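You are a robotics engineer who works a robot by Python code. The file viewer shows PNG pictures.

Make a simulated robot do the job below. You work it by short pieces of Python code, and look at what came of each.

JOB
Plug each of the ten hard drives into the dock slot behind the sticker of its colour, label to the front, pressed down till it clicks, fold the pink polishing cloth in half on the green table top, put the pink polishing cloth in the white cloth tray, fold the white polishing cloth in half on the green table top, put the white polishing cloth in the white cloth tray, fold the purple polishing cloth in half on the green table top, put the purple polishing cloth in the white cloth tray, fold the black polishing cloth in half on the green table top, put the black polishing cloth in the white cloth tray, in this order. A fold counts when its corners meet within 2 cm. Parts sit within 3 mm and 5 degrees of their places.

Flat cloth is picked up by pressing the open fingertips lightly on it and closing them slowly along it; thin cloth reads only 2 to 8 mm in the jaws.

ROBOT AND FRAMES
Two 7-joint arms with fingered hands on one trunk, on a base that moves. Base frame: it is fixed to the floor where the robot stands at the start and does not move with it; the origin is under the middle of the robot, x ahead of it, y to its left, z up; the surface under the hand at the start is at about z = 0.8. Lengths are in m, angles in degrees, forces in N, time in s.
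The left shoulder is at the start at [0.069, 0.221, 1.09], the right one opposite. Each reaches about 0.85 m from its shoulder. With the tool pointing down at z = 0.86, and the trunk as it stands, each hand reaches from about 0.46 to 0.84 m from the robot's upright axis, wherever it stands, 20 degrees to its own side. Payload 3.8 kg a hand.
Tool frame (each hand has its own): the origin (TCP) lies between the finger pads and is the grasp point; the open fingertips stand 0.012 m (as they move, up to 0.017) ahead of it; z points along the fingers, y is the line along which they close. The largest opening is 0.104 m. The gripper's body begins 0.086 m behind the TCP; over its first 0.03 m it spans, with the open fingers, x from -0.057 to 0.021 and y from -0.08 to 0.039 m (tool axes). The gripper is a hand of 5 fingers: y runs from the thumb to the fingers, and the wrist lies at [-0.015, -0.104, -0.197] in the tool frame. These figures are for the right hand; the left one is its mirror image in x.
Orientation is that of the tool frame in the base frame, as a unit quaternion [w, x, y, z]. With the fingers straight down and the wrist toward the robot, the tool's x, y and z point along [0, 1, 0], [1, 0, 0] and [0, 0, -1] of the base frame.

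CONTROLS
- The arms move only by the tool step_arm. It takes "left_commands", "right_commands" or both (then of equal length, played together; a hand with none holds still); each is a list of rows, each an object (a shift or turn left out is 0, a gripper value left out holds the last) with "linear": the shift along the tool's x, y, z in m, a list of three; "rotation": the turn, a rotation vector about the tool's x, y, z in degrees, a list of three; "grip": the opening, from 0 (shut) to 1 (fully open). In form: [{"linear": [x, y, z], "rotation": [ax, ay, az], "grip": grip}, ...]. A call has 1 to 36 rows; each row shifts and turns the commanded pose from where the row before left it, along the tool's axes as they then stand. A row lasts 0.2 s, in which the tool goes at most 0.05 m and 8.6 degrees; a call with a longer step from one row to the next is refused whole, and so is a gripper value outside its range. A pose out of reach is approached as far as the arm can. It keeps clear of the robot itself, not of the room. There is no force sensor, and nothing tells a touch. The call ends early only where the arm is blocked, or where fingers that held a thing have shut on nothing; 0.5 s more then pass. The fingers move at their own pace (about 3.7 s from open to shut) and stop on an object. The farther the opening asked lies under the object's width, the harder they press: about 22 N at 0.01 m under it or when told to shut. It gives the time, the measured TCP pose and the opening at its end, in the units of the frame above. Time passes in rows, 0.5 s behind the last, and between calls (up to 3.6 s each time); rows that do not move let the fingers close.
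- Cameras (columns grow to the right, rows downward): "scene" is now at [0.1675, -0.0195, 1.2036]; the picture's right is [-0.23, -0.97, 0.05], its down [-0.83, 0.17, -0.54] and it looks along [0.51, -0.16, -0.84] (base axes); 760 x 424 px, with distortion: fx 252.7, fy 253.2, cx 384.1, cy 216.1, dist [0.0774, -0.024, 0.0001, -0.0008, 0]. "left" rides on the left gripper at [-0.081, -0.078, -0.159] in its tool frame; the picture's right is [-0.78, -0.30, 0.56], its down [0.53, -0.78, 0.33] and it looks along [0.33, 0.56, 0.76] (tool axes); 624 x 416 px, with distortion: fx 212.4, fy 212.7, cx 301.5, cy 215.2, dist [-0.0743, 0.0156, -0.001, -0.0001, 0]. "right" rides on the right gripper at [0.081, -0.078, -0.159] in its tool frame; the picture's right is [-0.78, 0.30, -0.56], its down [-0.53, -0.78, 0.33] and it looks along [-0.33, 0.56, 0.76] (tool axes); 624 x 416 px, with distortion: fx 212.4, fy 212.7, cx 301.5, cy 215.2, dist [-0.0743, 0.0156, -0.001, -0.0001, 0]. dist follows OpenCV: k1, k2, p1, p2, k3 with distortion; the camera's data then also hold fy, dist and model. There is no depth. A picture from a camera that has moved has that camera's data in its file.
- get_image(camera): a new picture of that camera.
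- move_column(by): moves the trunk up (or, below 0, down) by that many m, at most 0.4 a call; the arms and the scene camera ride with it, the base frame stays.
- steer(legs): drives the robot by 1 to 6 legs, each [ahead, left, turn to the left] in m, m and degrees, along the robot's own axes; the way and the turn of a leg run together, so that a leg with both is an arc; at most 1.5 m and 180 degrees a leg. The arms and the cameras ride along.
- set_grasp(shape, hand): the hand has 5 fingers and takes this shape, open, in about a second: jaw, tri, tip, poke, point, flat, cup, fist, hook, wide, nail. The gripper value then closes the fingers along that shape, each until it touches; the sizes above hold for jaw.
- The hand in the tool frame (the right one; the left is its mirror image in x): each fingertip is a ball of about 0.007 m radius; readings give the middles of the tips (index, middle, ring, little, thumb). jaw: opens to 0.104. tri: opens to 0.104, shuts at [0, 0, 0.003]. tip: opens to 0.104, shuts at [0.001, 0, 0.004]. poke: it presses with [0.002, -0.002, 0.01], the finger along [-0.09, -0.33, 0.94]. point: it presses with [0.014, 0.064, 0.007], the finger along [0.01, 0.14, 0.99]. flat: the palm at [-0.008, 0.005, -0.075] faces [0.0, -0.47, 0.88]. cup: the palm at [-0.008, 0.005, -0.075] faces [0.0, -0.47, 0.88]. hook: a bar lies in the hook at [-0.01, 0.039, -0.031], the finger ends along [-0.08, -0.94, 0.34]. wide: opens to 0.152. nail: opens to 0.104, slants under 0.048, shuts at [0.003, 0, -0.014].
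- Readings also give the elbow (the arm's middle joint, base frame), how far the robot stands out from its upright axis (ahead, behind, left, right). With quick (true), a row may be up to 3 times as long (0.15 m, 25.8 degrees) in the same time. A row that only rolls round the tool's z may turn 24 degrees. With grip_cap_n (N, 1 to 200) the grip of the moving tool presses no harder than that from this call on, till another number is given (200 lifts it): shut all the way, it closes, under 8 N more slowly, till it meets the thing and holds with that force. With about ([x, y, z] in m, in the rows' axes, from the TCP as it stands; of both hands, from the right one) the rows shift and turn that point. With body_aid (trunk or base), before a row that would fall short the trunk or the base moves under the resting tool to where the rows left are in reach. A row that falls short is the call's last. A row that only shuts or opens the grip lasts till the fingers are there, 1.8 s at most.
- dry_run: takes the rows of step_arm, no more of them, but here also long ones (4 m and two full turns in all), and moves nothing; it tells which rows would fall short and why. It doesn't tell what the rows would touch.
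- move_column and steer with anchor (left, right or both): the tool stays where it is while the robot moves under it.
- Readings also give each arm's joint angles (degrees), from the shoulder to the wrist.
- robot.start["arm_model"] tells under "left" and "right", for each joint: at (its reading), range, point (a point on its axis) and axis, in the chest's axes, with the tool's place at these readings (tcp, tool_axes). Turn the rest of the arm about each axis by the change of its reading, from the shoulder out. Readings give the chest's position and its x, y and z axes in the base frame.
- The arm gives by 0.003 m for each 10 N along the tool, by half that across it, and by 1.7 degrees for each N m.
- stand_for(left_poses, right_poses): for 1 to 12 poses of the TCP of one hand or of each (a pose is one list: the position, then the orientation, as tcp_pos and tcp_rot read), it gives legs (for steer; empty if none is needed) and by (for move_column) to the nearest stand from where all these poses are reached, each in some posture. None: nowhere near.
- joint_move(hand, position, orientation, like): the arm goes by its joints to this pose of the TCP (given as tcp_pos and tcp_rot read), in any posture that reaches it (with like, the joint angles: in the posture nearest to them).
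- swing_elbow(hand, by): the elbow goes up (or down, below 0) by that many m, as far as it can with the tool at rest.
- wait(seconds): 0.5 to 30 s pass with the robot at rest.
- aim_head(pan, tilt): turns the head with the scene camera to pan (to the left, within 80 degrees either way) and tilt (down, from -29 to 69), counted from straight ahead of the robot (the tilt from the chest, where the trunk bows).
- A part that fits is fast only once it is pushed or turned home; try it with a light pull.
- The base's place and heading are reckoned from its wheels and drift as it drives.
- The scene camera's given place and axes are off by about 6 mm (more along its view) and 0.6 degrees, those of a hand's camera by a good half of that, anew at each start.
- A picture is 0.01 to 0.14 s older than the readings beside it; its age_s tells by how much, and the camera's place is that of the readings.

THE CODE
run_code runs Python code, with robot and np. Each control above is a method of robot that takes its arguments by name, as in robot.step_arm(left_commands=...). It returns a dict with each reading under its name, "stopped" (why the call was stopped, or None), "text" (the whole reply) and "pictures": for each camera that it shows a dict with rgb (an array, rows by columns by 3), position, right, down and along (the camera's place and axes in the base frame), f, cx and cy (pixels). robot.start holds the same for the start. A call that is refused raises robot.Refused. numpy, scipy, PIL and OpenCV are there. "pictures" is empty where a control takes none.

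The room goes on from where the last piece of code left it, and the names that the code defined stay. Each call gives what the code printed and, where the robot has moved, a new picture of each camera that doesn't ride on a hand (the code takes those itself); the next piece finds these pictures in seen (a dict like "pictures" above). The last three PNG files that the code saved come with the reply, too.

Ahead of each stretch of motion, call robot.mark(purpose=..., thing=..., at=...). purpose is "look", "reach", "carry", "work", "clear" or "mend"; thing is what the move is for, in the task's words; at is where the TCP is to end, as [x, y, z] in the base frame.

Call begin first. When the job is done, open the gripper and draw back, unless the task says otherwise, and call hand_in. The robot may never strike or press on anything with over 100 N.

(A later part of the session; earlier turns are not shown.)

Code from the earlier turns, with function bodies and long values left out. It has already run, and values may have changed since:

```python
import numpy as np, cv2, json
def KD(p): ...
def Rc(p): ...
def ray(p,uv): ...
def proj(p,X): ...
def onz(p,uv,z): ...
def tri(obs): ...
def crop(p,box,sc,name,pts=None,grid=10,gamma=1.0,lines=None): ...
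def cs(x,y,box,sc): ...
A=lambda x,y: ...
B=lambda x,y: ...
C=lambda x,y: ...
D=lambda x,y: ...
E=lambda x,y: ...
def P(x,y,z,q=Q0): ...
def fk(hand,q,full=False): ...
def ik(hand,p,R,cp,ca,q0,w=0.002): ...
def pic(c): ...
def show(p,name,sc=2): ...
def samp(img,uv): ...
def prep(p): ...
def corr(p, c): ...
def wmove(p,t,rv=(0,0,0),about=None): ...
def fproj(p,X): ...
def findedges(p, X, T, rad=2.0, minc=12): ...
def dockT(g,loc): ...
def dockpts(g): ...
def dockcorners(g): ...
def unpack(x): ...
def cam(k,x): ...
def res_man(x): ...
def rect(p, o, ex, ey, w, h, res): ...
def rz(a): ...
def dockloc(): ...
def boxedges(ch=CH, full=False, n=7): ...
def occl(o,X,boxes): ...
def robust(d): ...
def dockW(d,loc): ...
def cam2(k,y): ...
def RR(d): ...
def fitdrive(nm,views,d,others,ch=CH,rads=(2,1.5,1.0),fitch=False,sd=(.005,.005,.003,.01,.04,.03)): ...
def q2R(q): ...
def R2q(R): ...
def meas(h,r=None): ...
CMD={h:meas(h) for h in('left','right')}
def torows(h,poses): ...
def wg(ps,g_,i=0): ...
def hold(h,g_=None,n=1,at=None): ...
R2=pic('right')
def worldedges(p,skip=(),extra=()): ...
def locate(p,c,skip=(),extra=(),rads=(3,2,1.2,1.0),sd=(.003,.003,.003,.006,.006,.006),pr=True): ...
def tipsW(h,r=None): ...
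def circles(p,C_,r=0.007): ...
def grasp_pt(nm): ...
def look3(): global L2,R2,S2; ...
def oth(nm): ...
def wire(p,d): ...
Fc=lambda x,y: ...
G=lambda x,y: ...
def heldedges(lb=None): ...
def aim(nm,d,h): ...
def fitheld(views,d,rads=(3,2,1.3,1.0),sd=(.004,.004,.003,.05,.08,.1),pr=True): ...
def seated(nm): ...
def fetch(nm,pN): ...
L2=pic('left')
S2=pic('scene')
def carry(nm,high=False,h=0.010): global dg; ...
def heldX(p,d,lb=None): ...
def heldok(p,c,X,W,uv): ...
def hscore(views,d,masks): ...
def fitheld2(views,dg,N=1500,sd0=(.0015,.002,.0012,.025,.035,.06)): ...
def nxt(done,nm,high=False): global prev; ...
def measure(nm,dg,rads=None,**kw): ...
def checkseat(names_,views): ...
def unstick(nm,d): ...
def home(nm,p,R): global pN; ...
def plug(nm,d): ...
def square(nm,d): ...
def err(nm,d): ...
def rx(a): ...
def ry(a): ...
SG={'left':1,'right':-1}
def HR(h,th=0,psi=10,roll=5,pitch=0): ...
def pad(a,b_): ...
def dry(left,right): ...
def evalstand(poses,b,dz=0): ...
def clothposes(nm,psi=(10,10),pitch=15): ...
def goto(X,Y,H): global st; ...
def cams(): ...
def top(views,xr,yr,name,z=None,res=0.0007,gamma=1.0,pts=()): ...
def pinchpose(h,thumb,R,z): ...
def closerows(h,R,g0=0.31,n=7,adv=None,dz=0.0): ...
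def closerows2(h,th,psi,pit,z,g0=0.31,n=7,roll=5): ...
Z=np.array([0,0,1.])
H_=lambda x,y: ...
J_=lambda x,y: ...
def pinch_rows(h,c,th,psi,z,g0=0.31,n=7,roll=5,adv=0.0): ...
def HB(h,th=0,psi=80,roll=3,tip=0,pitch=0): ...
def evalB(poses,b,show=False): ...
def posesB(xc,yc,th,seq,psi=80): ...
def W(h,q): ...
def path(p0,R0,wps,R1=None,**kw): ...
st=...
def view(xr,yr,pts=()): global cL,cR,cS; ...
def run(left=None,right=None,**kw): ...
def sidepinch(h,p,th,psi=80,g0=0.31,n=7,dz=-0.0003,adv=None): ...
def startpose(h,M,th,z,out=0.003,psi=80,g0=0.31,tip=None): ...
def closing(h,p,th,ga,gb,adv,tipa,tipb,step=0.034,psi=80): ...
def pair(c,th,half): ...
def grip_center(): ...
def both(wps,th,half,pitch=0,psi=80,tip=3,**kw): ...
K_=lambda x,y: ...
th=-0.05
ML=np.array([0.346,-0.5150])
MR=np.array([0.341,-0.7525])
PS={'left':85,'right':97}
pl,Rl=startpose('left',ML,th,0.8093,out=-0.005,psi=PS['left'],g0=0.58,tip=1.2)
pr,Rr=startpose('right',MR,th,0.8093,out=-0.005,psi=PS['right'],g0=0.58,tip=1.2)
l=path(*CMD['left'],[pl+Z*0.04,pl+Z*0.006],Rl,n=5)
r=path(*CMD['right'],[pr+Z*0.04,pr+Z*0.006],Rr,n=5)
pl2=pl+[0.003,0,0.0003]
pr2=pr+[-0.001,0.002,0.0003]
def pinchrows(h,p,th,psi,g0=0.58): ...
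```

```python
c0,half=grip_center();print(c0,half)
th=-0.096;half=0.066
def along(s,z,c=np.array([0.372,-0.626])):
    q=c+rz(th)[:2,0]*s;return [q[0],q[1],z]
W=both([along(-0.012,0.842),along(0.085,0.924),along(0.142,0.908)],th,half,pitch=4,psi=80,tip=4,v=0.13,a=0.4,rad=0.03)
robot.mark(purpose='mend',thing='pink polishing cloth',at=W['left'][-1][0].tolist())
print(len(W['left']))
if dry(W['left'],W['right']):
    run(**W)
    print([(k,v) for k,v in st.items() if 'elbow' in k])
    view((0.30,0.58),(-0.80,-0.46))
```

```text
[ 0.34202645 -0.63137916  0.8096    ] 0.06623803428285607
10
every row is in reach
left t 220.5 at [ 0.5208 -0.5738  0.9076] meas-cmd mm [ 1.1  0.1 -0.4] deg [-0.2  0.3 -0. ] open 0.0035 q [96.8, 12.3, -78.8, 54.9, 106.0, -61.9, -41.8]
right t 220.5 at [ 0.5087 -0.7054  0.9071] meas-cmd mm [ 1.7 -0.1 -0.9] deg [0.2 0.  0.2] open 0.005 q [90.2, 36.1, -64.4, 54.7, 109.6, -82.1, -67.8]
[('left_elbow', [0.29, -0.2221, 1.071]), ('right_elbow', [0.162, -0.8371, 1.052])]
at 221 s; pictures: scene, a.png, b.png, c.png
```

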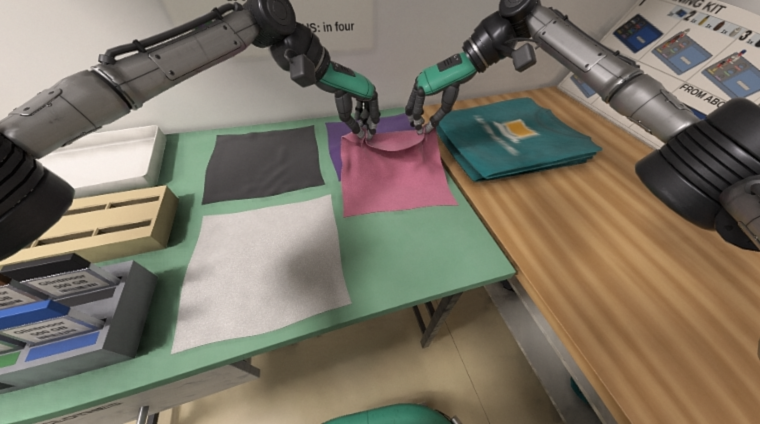

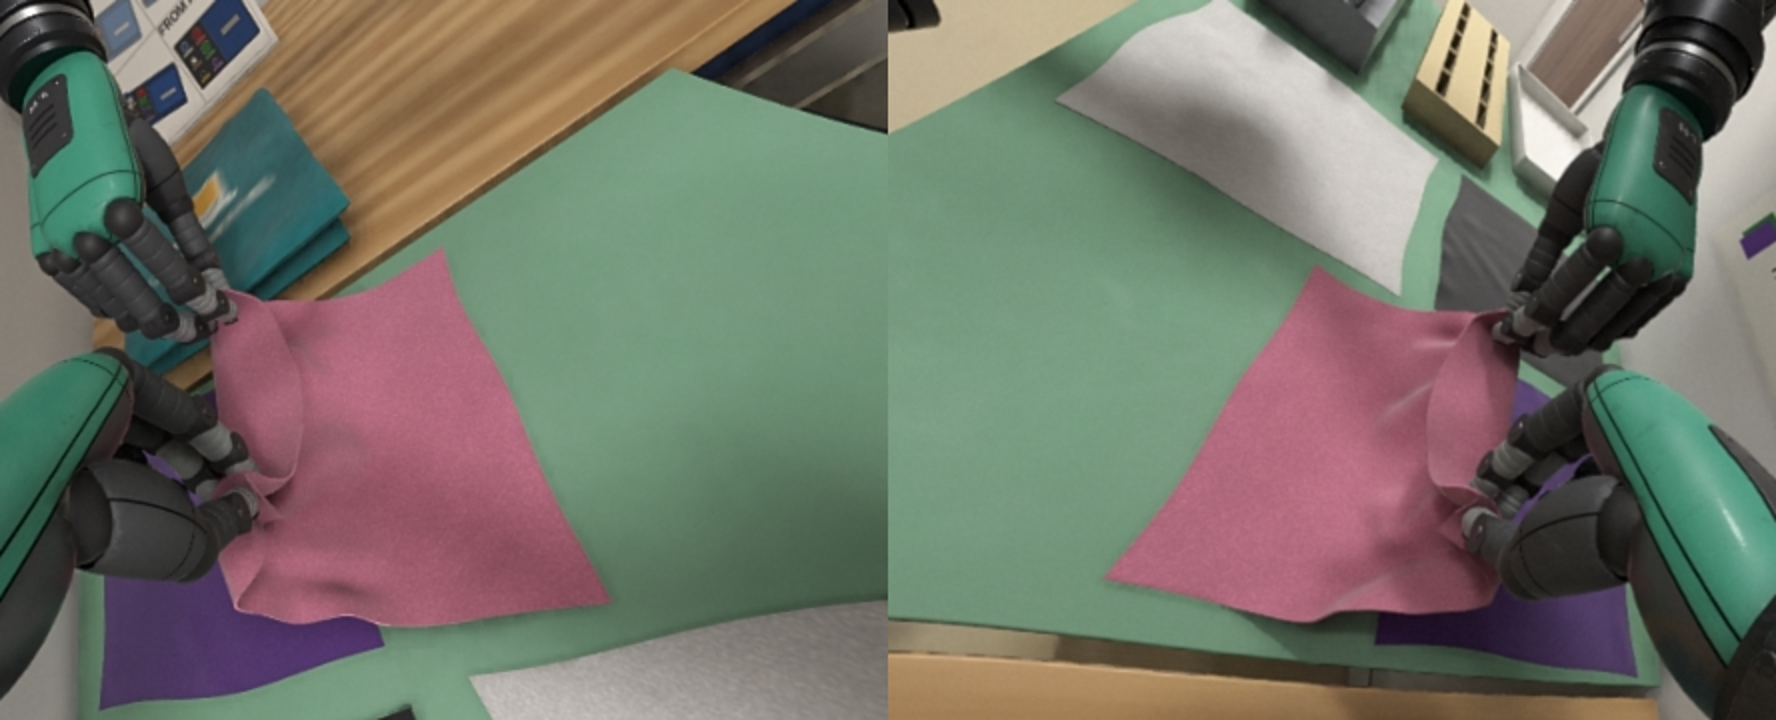

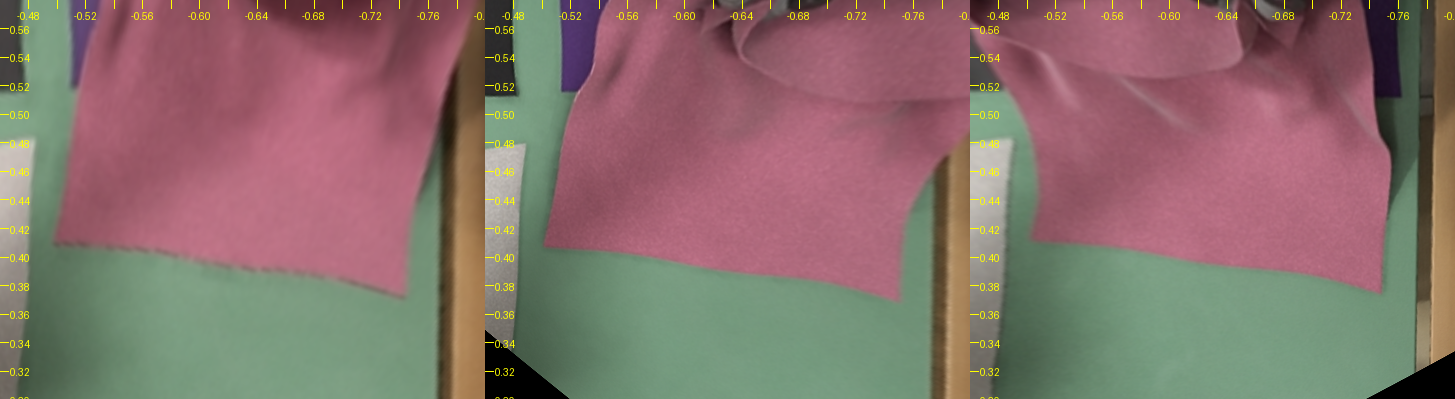

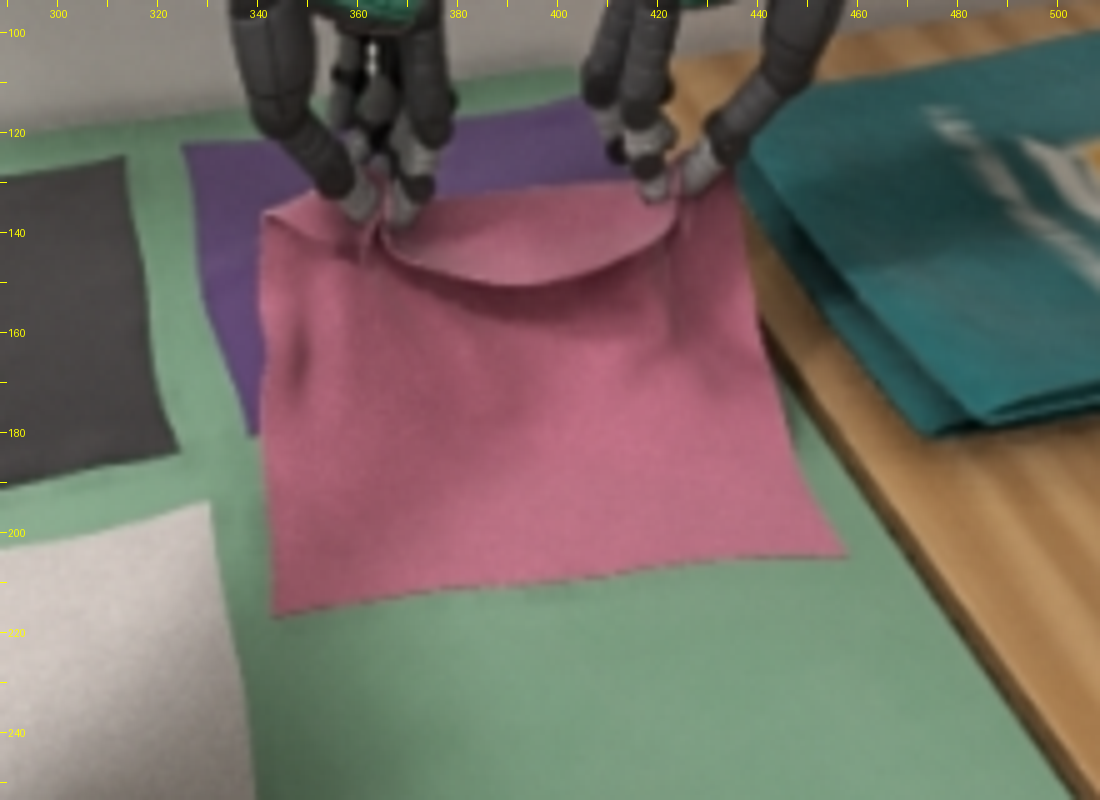

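```python
th=-0.141;Cb=np.array([0.3905,-0.6235])
W=both([along(0.095,0.875,Cb),along(0.040,0.838,Cb),along(0.018,0.822,Cb)],th,half,pitch=0,psi=80,tip=5,v=0.10,a=0.3,rad=0.03)
robot.mark(purpose='work',thing='pink polishing cloth',at=W['left'][-1][0].tolist())
print(len(W['left']))
run(**W)
view((0.30,0.58),(-0.80,-0.46))
```

```text
9
left t 222.7 at [ 0.4184 -0.5607  0.8212] meas-cmd mm [ 0.8 -0.  -0.8] deg [ 0.   0.1 -0.1] open 0.0035 q [89.0, 25.8, -85.9, 83.6, 101.2, -50.4, -30.4]
right t 222.7 at [ 0.3998 -0.6917  0.8207] meas-cmd mm [ 0.8 -0.3 -1.3] deg [-0.   0.   0.1] open 0.005 q [74.5, 57.1, -66.5, 89.0, 111.9, -66.9, -58.0]
at 223 s; pictures: scene, a.png, b.png, c.png
```

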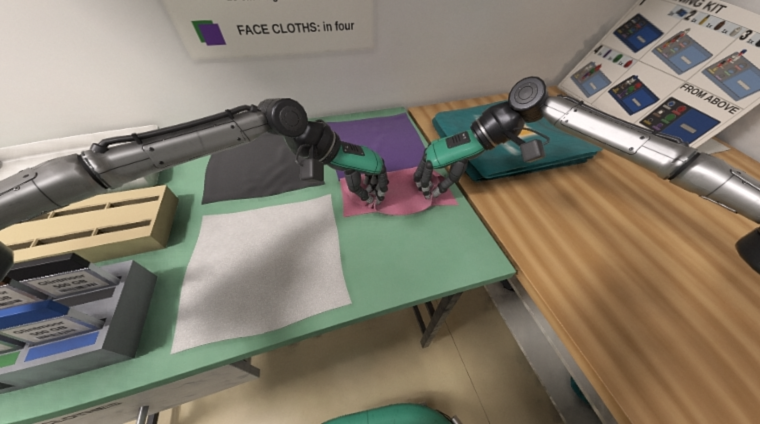

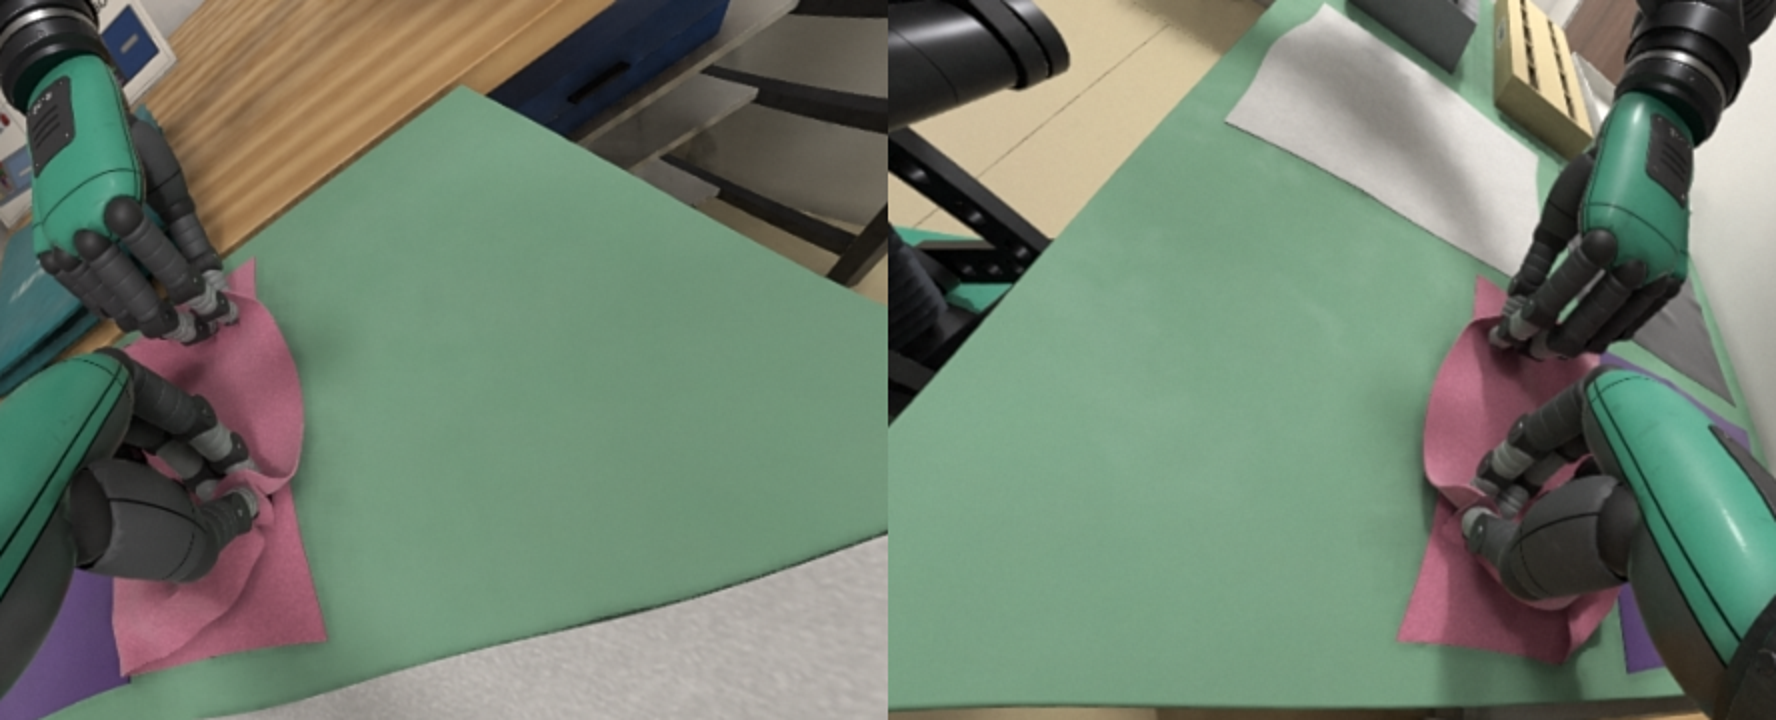

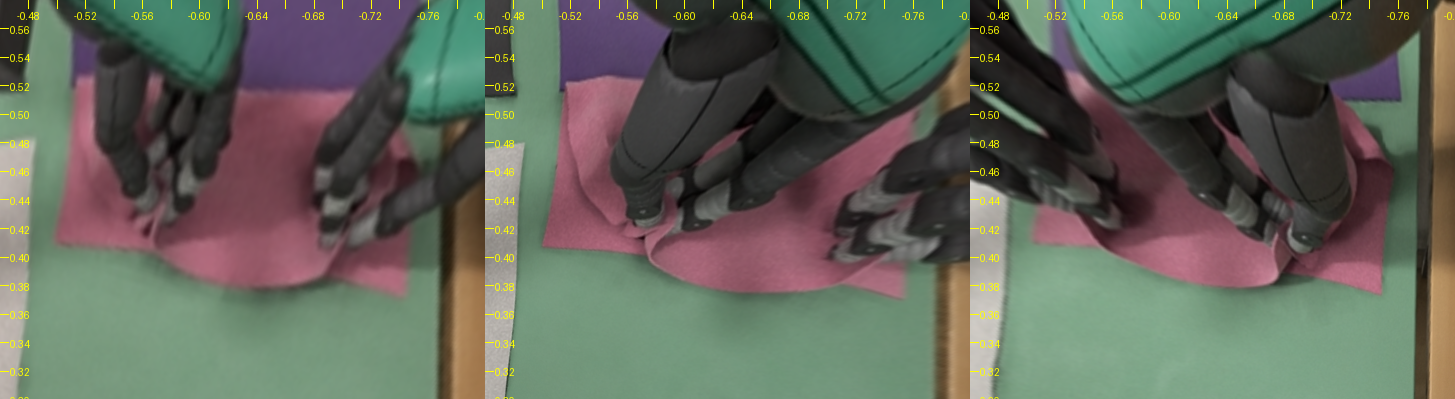

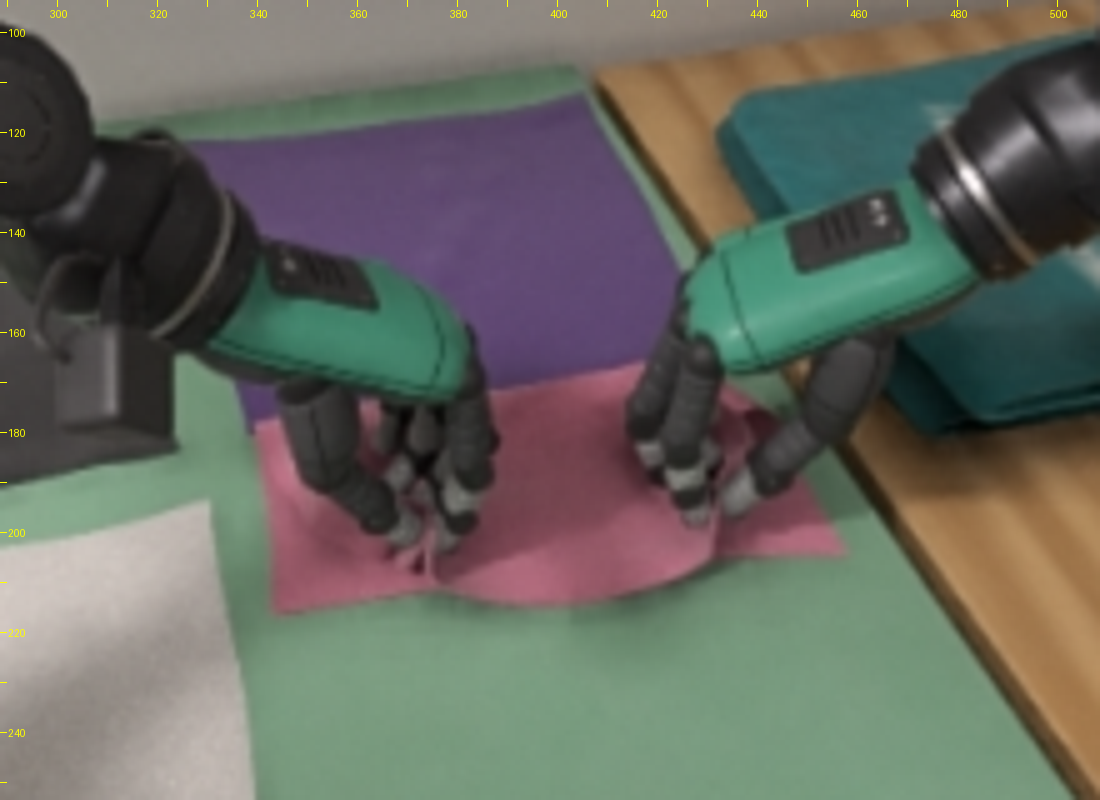

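```python
crop(L2,(260,200,360,330),8,'a.png',gamma=0.8)
crop(R2,(245,200,345,340),8,'b.png',gamma=0.8)
crop(S2,(335,175,465,225),10,'c.png',gamma=0.8)
print(tipsW('left').round(4),tipsW('right').round(4))
```

```text
[[ 0.4127 -0.5749  0.8175]
 [ 0.4294 -0.5689  0.8189]
 [ 0.4457 -0.5649  0.8199]
 [ 0.4602 -0.5653  0.8324]
 [ 0.4173 -0.5619  0.8217]] [[ 0.3975 -0.6801  0.8181]
 [ 0.414  -0.6836  0.8167]
 [ 0.4276 -0.6966  0.8186]
 [ 0.442  -0.7001  0.8313]
 [ 0.3982 -0.6954  0.8196]]
at 223 s; pictures: a.png, b.png, c.png
```

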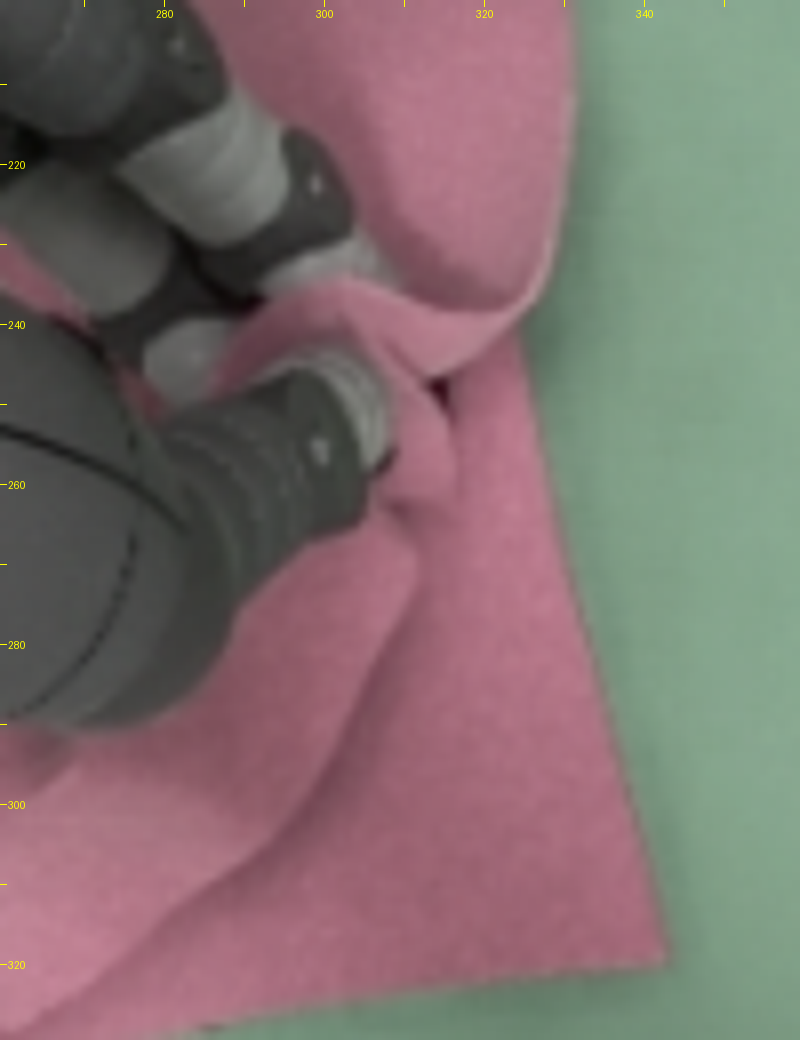

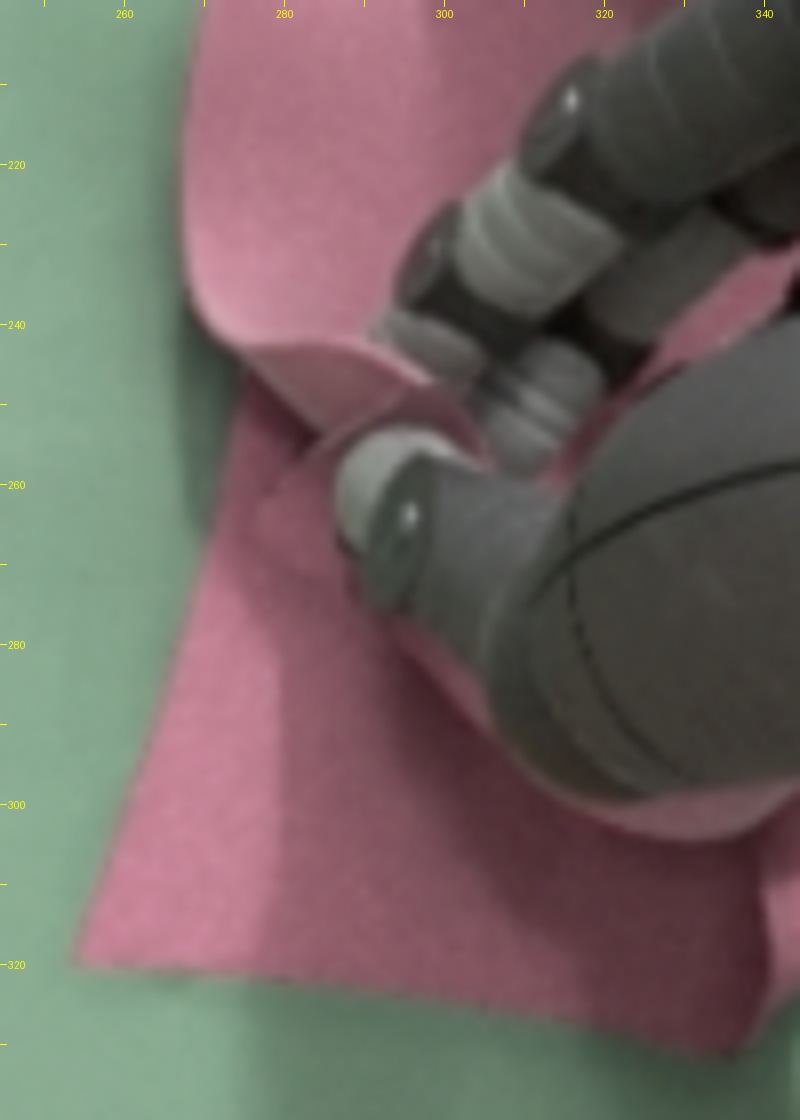

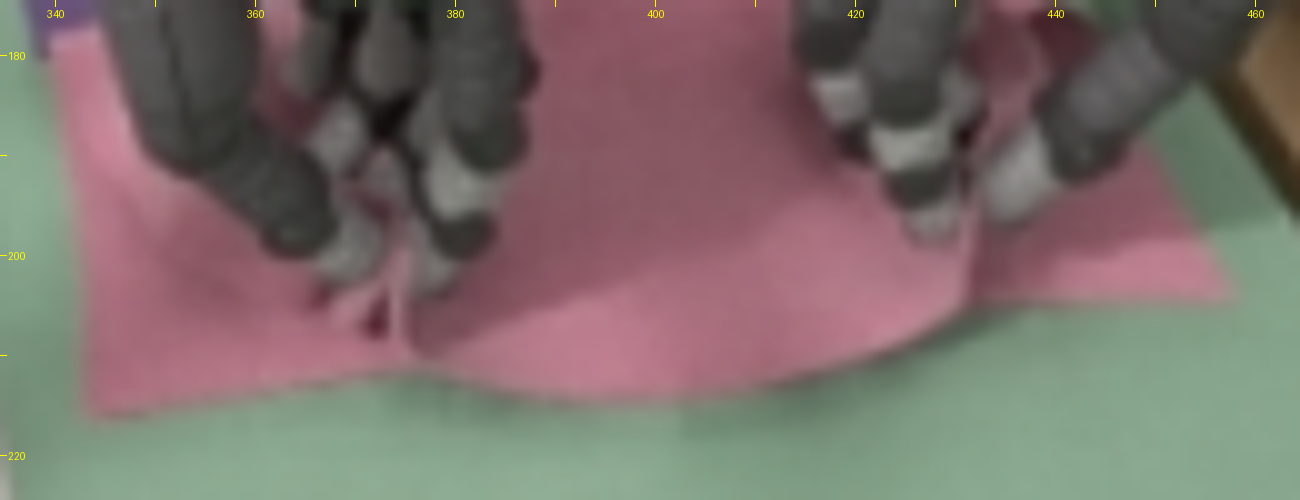

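```python
def spread(h,T0,T1,zt,th,psi=80,tip=4,g0=0.06,g1=0.52,n=8,pitch=0):
    R=HB(h,th,psi,tip=tip,pitch=pitch);out=[]
    for i in range(n+1):
        f=i/n;g=g0+(g1-g0)*f;T=np.r_[np.array(T0[:2])*(1-f)+np.array(T1[:2])*f,zt]
        out.append((T-R@[0,-(g*0.052+0.008),0.003],R,g))
    return out
TL=tipsW('left')[4];TR=tipsW('right')[4]
wv=rz(th)[:,1]
l=spread('left',TL+wv*0.006,np.array([0.4185,-0.506]),0.8080,th)
r=spread('right',TR-wv*0.004,np.array([0.388,-0.742]),0.8071,th)
l=[(l[0][0]+Z*0.002,l[0][1],0.0)]+l[:1]+l;r=[(r[0][0]+Z*0.002,r[0][1],0.0)]+r[:1]+r
print([q[0].round(4) for q in l]);print([q[0].round(4) for q in r])
robot.mark(purpose='work',thing='pink polishing cloth',at=l[-1][0].tolist())
run(l,r)
print(tipsW('left').round(4),tipsW('right').round(4))
view((0.30,0.58),(-0.80,-0.46))
```

```text
[array([ 0.4186, -0.5668,  0.8138]), array([ 0.4186, -0.5668,  0.8118]), array([ 0.4186, -0.5668,  0.8118]), array([ 0.4188, -0.5636,  0.812 ]), array([ 0.4189, -0.5603,  0.8122]), array([ 0.4191, -0.557 ,  0.8124]), array([ 0.4192, -0.5538,  0.8126]), array([ 0.4194, -0.5505,  0.8128]), array([ 0.4195, -0.5472,  0.813 ]), array([ 0.4197, -0.544 ,  0.8132]), array([ 0.4198, -0.5407,  0.8134])]
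[array([ 0.4012, -0.6891,  0.8129]), array([ 0.4012, -0.6891,  0.8109]), array([ 0.4012, -0.6891,  0.8109]), array([ 0.4009, -0.6916,  0.8111]), array([ 0.4006, -0.6941,  0.8113]), array([ 0.4003, -0.6966,  0.8115]), array([ 0.4001, -0.699 ,  0.8117]), array([ 0.3998, -0.7015,  0.8119]), array([ 0.3995, -0.704 ,  0.8121]), array([ 0.3992, -0.7065,  0.8123]), array([ 0.3989, -0.709 ,  0.8125])]
left t 225.9 at [ 0.4212 -0.5405  0.8132] meas-cmd mm [ 1.4  0.2 -0.2] deg [ 0.2 -0.2  0. ] open 0.0602 q [88.2, 28.5, -85.6, 85.2, 100.6, -51.2, -31.4]
right t 225.9 at [ 0.4    -0.709   0.8121] meas-cmd mm [ 1.1  0.  -0.4] deg [ 0.  -0.1  0.1] open 0.0568 q [75.5, 57.8, -68.3, 86.8, 112.9, -67.5, -60.6]
[[ 0.4163 -0.5747  0.8118]
 [ 0.4332 -0.5743  0.8106]
 [ 0.4502 -0.5747  0.8151]
 [ 0.4666 -0.5736  0.8257]
 [ 0.4196 -0.4987  0.807 ]] [[ 0.4043 -0.6744  0.8108]
 [ 0.4206 -0.6799  0.8099]
 [ 0.4376 -0.6844  0.8114]
 [ 0.4534 -0.6881  0.8235]
 [ 0.3882 -0.7457  0.8062]]
at 226 s; pictures: scene, a.png, b.png, c.png
```

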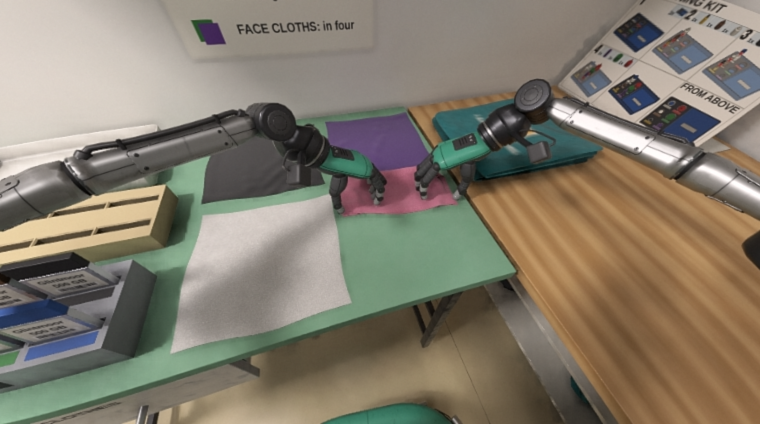

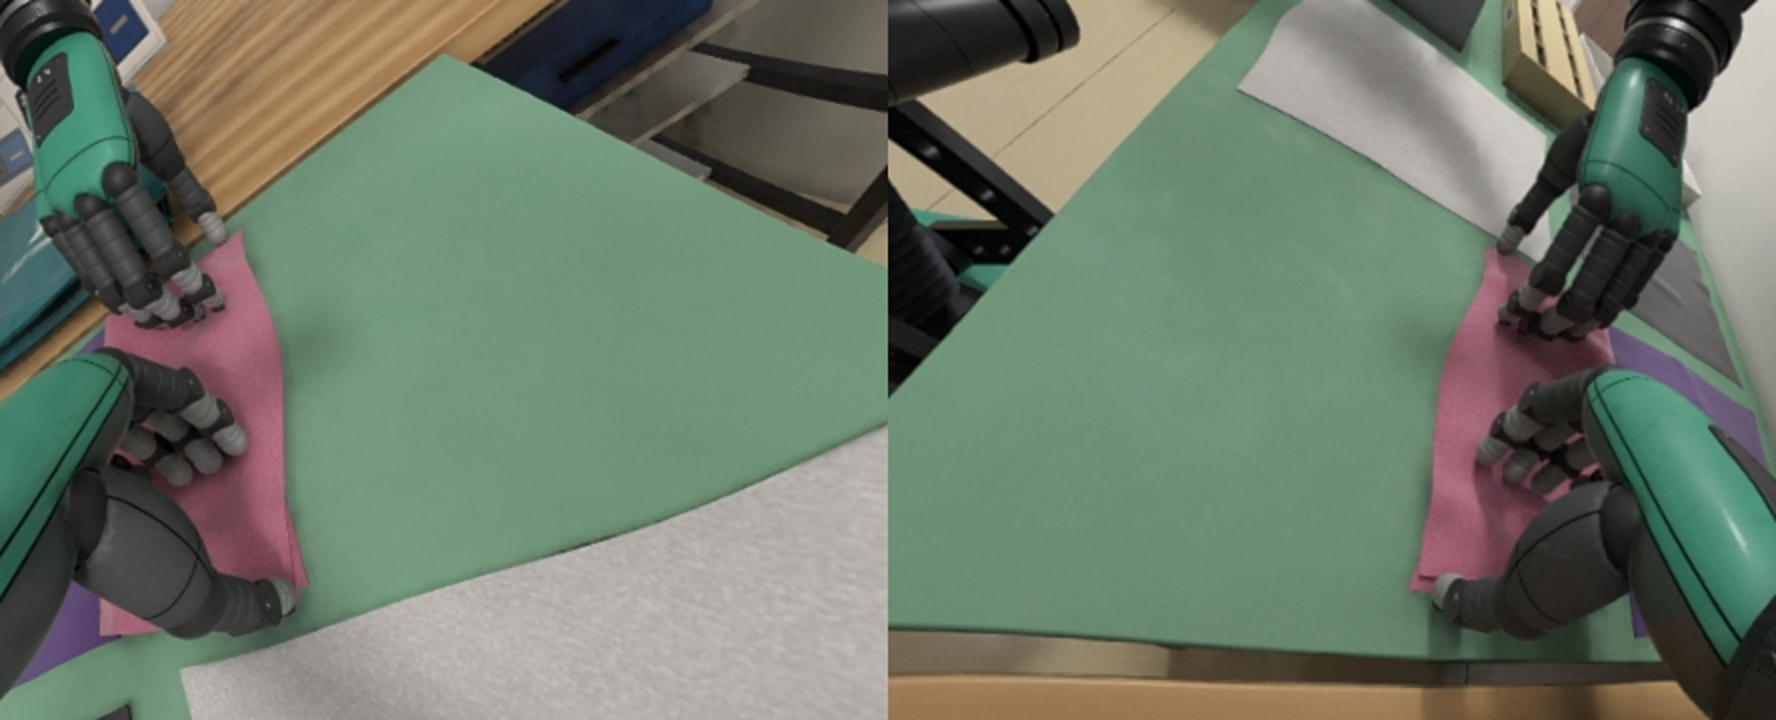

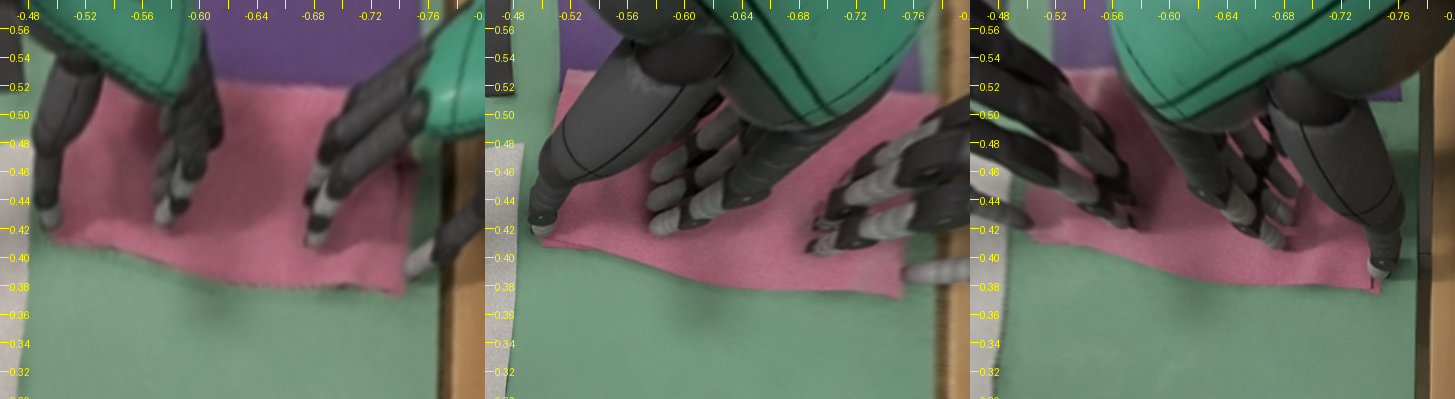

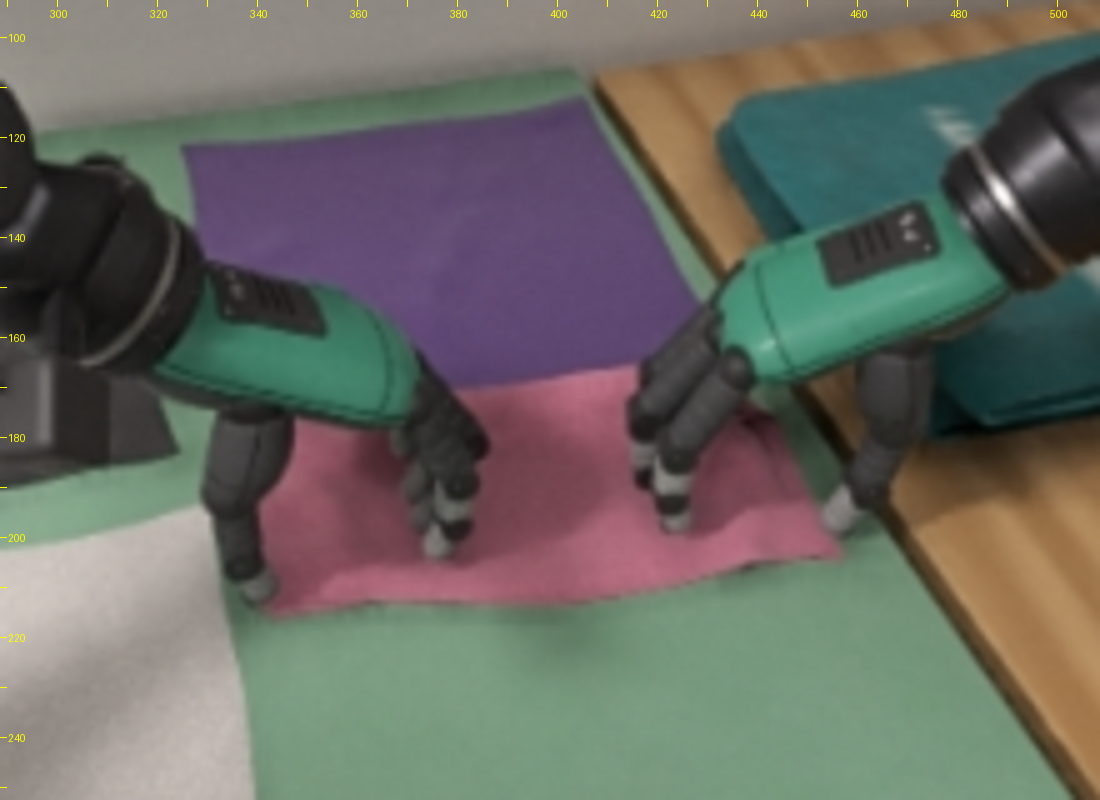

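```python
th=-0.13
ML=np.array([0.502,-0.514]);MR=np.array([0.472,-0.752])
pl,Rl=startpose('left',ML,th,0.8105,out=-0.005,psi=82,g0=0.58,tip=1.2)
pr,Rr=startpose('right',MR,th,0.8105,out=-0.005,psi=82,g0=0.58,tip=1.2)
robot.mark(purpose='clear',thing='pink polishing cloth',at=(pl+Z*0.06).tolist())
l=wg(path(*CMD['left'],[CMD['left'][0]+Z*0.045,pl+Z*0.06],Rl,n=6),0.58,1);r=wg(path(*CMD['right'],[CMD['right'][0]+Z*0.045,pr+Z*0.06],Rr,n=6),0.58,1)
run(l,r)
print([(k,v) for k,v in st.items() if 'elbow' in k])
view((0.34,0.60),(-0.80,-0.46))
```

```text
left t 228.0 at [ 0.4945 -0.5565  0.8698] meas-cmd mm [ 0.6  0.3 -0.7] deg [-0.2 -0.  -0.2] open 0.059 q [94.2, 14.4, -80.6, 58.1, 107.4, -64.9, -43.6]
right t 228.0 at [ 0.4776 -0.7052  0.8696] meas-cmd mm [ 1.1  0.6 -0.9] deg [ 0.1 -0.1 -0.1] open 0.0595 q [86.8, 40.3, -67.1, 62.5, 109.1, -80.9, -63.3]
[('left_elbow', [0.2891, -0.211, 1.056]), ('right_elbow', [0.146, -0.852, 1.038])]
at 228 s; pictures: scene, a.png, b.png, c.png
```

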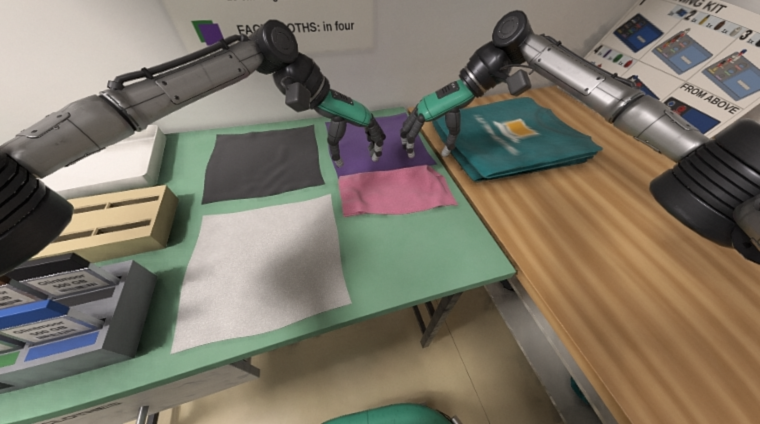

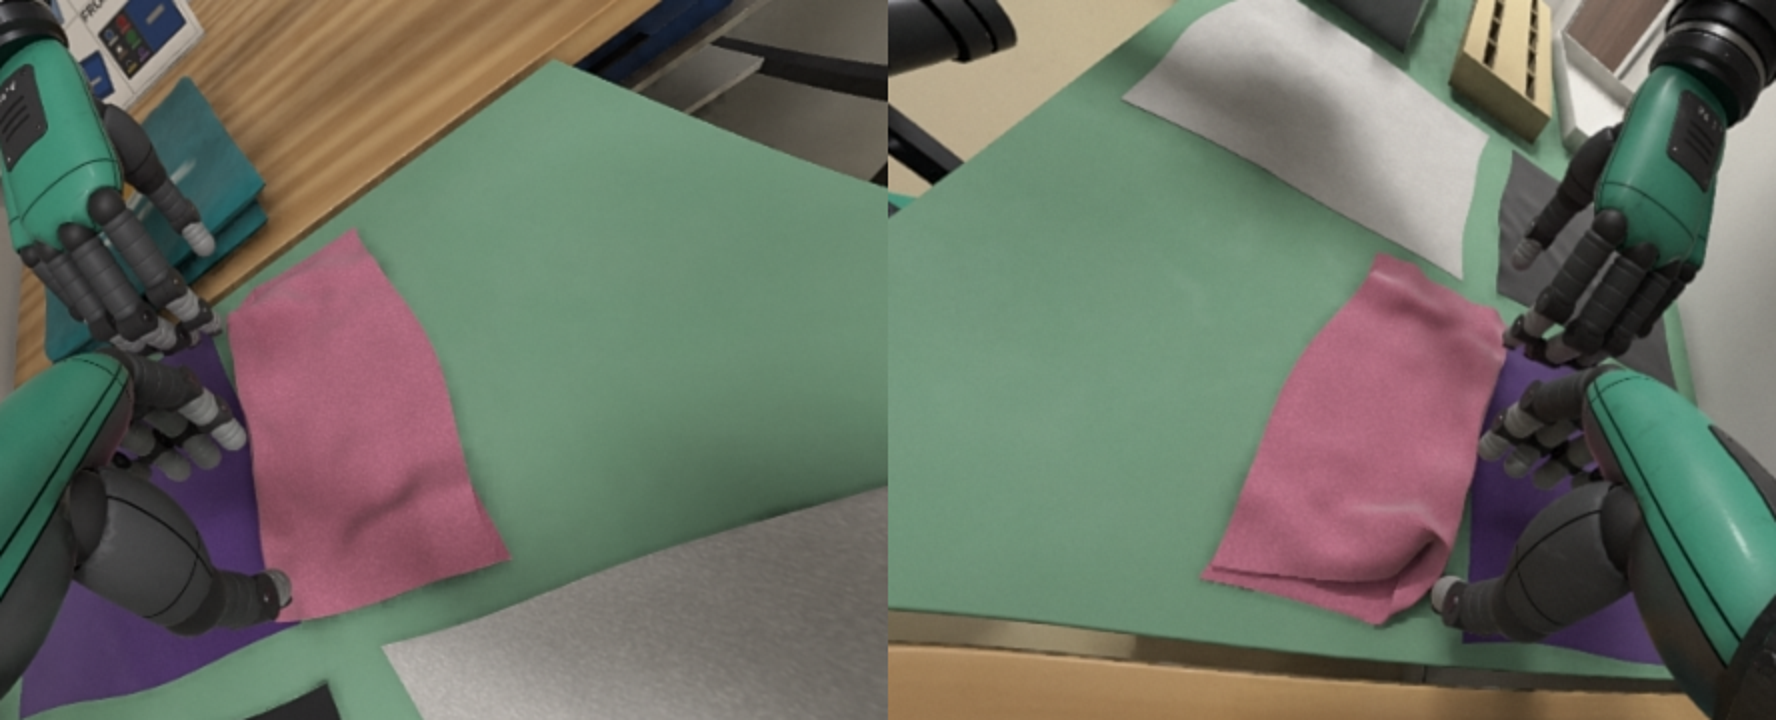

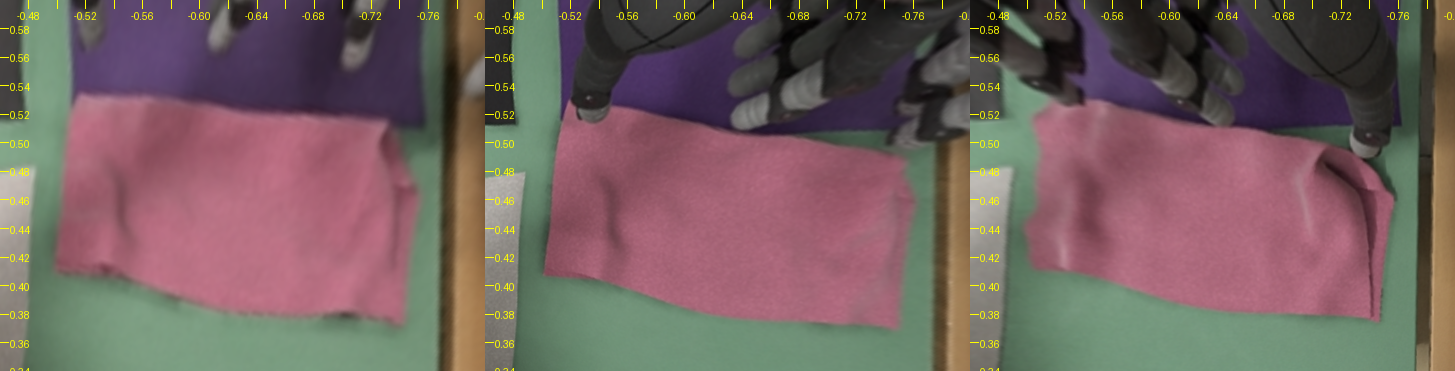

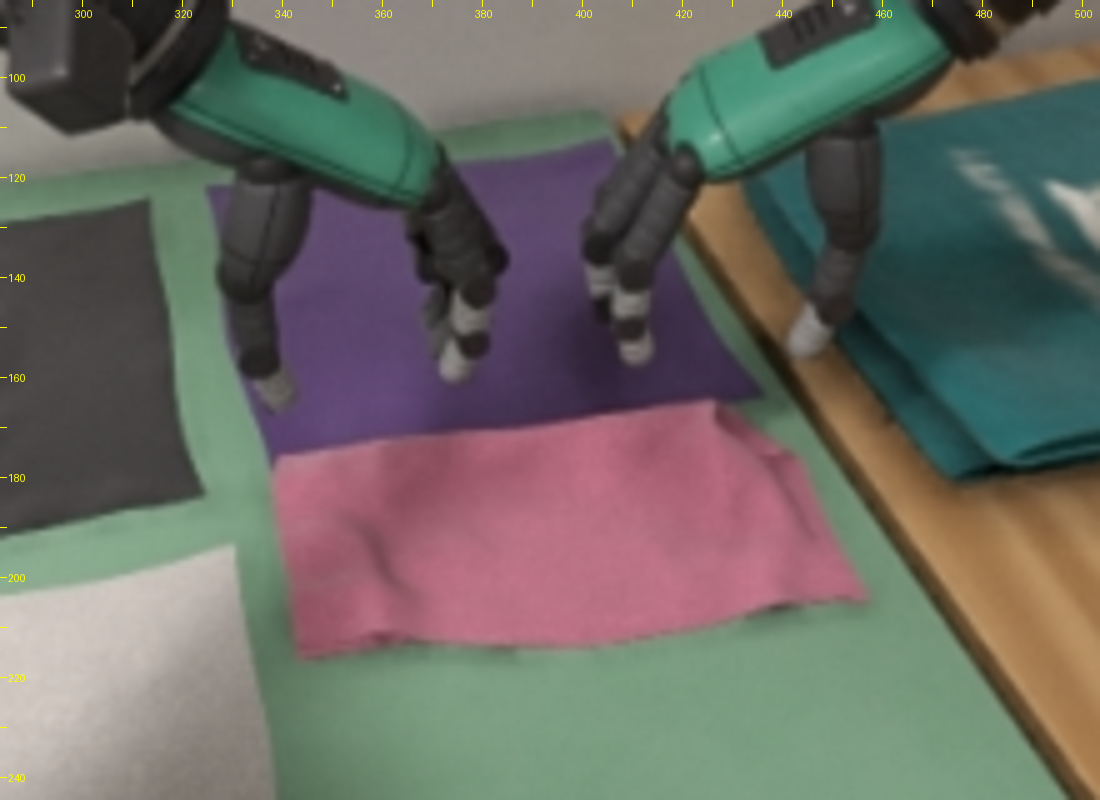

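```python
tht=0.055
def traypos(s,z): 
    q=np.array([0.69,0.033])+rz(tht)[:2,0]*s;return [q[0],q[1],z]
for b in ((0,0.0,3),(0,-0.04,5),(0.01,0.0,3)):
  for psi in (80,70):
    for pt in (10,20,30):
        poses={h:[] for h in SG}
        for c,hf in ((traypos(-0.07,0.97),0.07),(traypos(-0.07,0.90),0.07),(traypos(0.015,0.82),0.07),(traypos(0.015,0.815),0.095)):
            w=pair(c,tht,hf)
            for h in SG:poses[h].append((w[h],HB(h,tht,psi,tip=5,pitch=pt)))
        print(b,psi,pt,evalB(poses,b))
print(st['text'])
```

```text
(0, 0.0, 3) 80 10 [([43, 47, 27, 28], 1.02), ([43, 47, 27, 26], 1.02)]
(0, 0.0, 3) 80 20 [([50, 54, 42, 44], 0.98), ([50, 53, 42, 44], 0.98)]
(0, 0.0, 3) 80 30 [([49, 49, 47, 48], 0.95), ([50, 49, 47, 48], 0.95)]
(0, 0.0, 3) 70 10 [([49, 53, 40, 42], 0.99), ([48, 52, 40, 42], 0.99)]
(0, 0.0, 3) 70 20 [([52, 52, 46, 47], 0.96), ([52, 52, 46, 47], 0.96)]
(0, 0.0, 3) 70 30 [([44, 44, 50, 49], 0.93), ([44, 44, 50, 49], 0.93)]
(0, -0.04, 5) 80 10 [([41, 45, 11, -2], 1.02), ([45, 49, 30, 31], 1.01)]
(0, -0.04, 5) 80 20 [([48, 52, 41, 42], 0.99), ([51, 55, 42, 44], 0.98)]
(0, -0.04, 5) 80 30 [([52, 52, 46, 47], 0.95), ([49, 49, 47, 48], 0.95)]
(0, -0.04, 5) 70 10 [([47, 51, 38, 37], 1.0), ([50, 54, 40, 42], 0.99)]
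(0, -0.04, 5) 70 20 [([53, 54, 45, 46], 0.97), ([52, 51, 46, 47], 0.96)]
(0, -0.04, 5) 70 30 [([46, 47, 49, 48], 0.94), ([44, 44, 49, 50], 0.94)]
(0.01, 0.0, 3) 80 10 [([44, 48, 37, 37], 1.01), ([43, 47, 36, 36], 1.01)]
(0.01, 0.0, 3) 80 20 [([50, 54, 44, 46], 0.97), ([50, 54, 44, 46], 0.97)]
(0.01, 0.0, 3) 80 30 [([47, 46, 49, 49], 0.95), ([47, 47, 49, 50], 0.95)]
(0.01, 0.0, 3) 70 10 [([49, 53, 42, 44], 0.98), ([49, 53, 43, 45], 0.99)]
(0.01, 0.0, 3) 70 20 [([49, 49, 48, 49], 0.96), ([50, 49, 48, 49], 0.96)]
(0.01, 0.0, 3) 70 30 [([42, 42, 52, 51], 0.93), ([42, 42, 51, 51], 0.93)]
t: 228.0
left_tcp_pos: [0.4945, -0.5565, 0.8698]
left_tcp_rot: [0.012, 1.0, 0.003, -0.026]
left_opening: 0.059
left_shape: jaw
left_fingertips: [[-0.0063, 0.0376, 0.0045], [0.0109, 0.0371, 0.0038], [0.0287, 0.0383, 0.0011], [0.043, 0.0398, -0.012], [-0.0001, -0.0381, 0.0029]]
left_joint angles: [94.2, 14.4, -80.6, 58.1, 107.4, -64.9, -43.6]
left_elbow: [0.2891, -0.211, 1.056]
right_tcp_pos: [0.4776, -0.7052, 0.8696]
right_tcp_rot: [-0.024, 0.135, 0.99, 0.015]
right_opening: 0.0595
right_shape: jaw
right_fingertips: [[0.006, 0.0368, 0.0038], [-0.0111, 0.0372, 0.0037], [-0.0284, 0.0381, 0.0018], [-0.0421, 0.0399, -0.0119], [0.0002, -0.0373, 0.0032]]
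right_joint angles: [86.8, 40.3, -67.1, 62.5, 109.1, -80.9, -63.3]
right_elbow: [0.146, -0.852, 1.038]
left joints allow a turn about the tool's z of: [20.0, -150.0]
right joints allow a turn about the tool's z of: [210.0, -30.0]
trunk travel left (down, up): [-0.174, 0.283]
robot x, y, heading: [-0.1012, -0.4262, -8.2]
stands out: [0.68, 0.38, 0.36, 0.46]
chest position: [-0.0711, -0.4289, 1.0981]
chest axes: [[0.9688, -0.1354, -0.2077], [0.1384, 0.9904, 0.0001], [0.2057, -0.0288, 0.9782]]
head pan, tilt: [-10.0, 38.1]
at 228 s; pictures: none, as the robot has not moved
```

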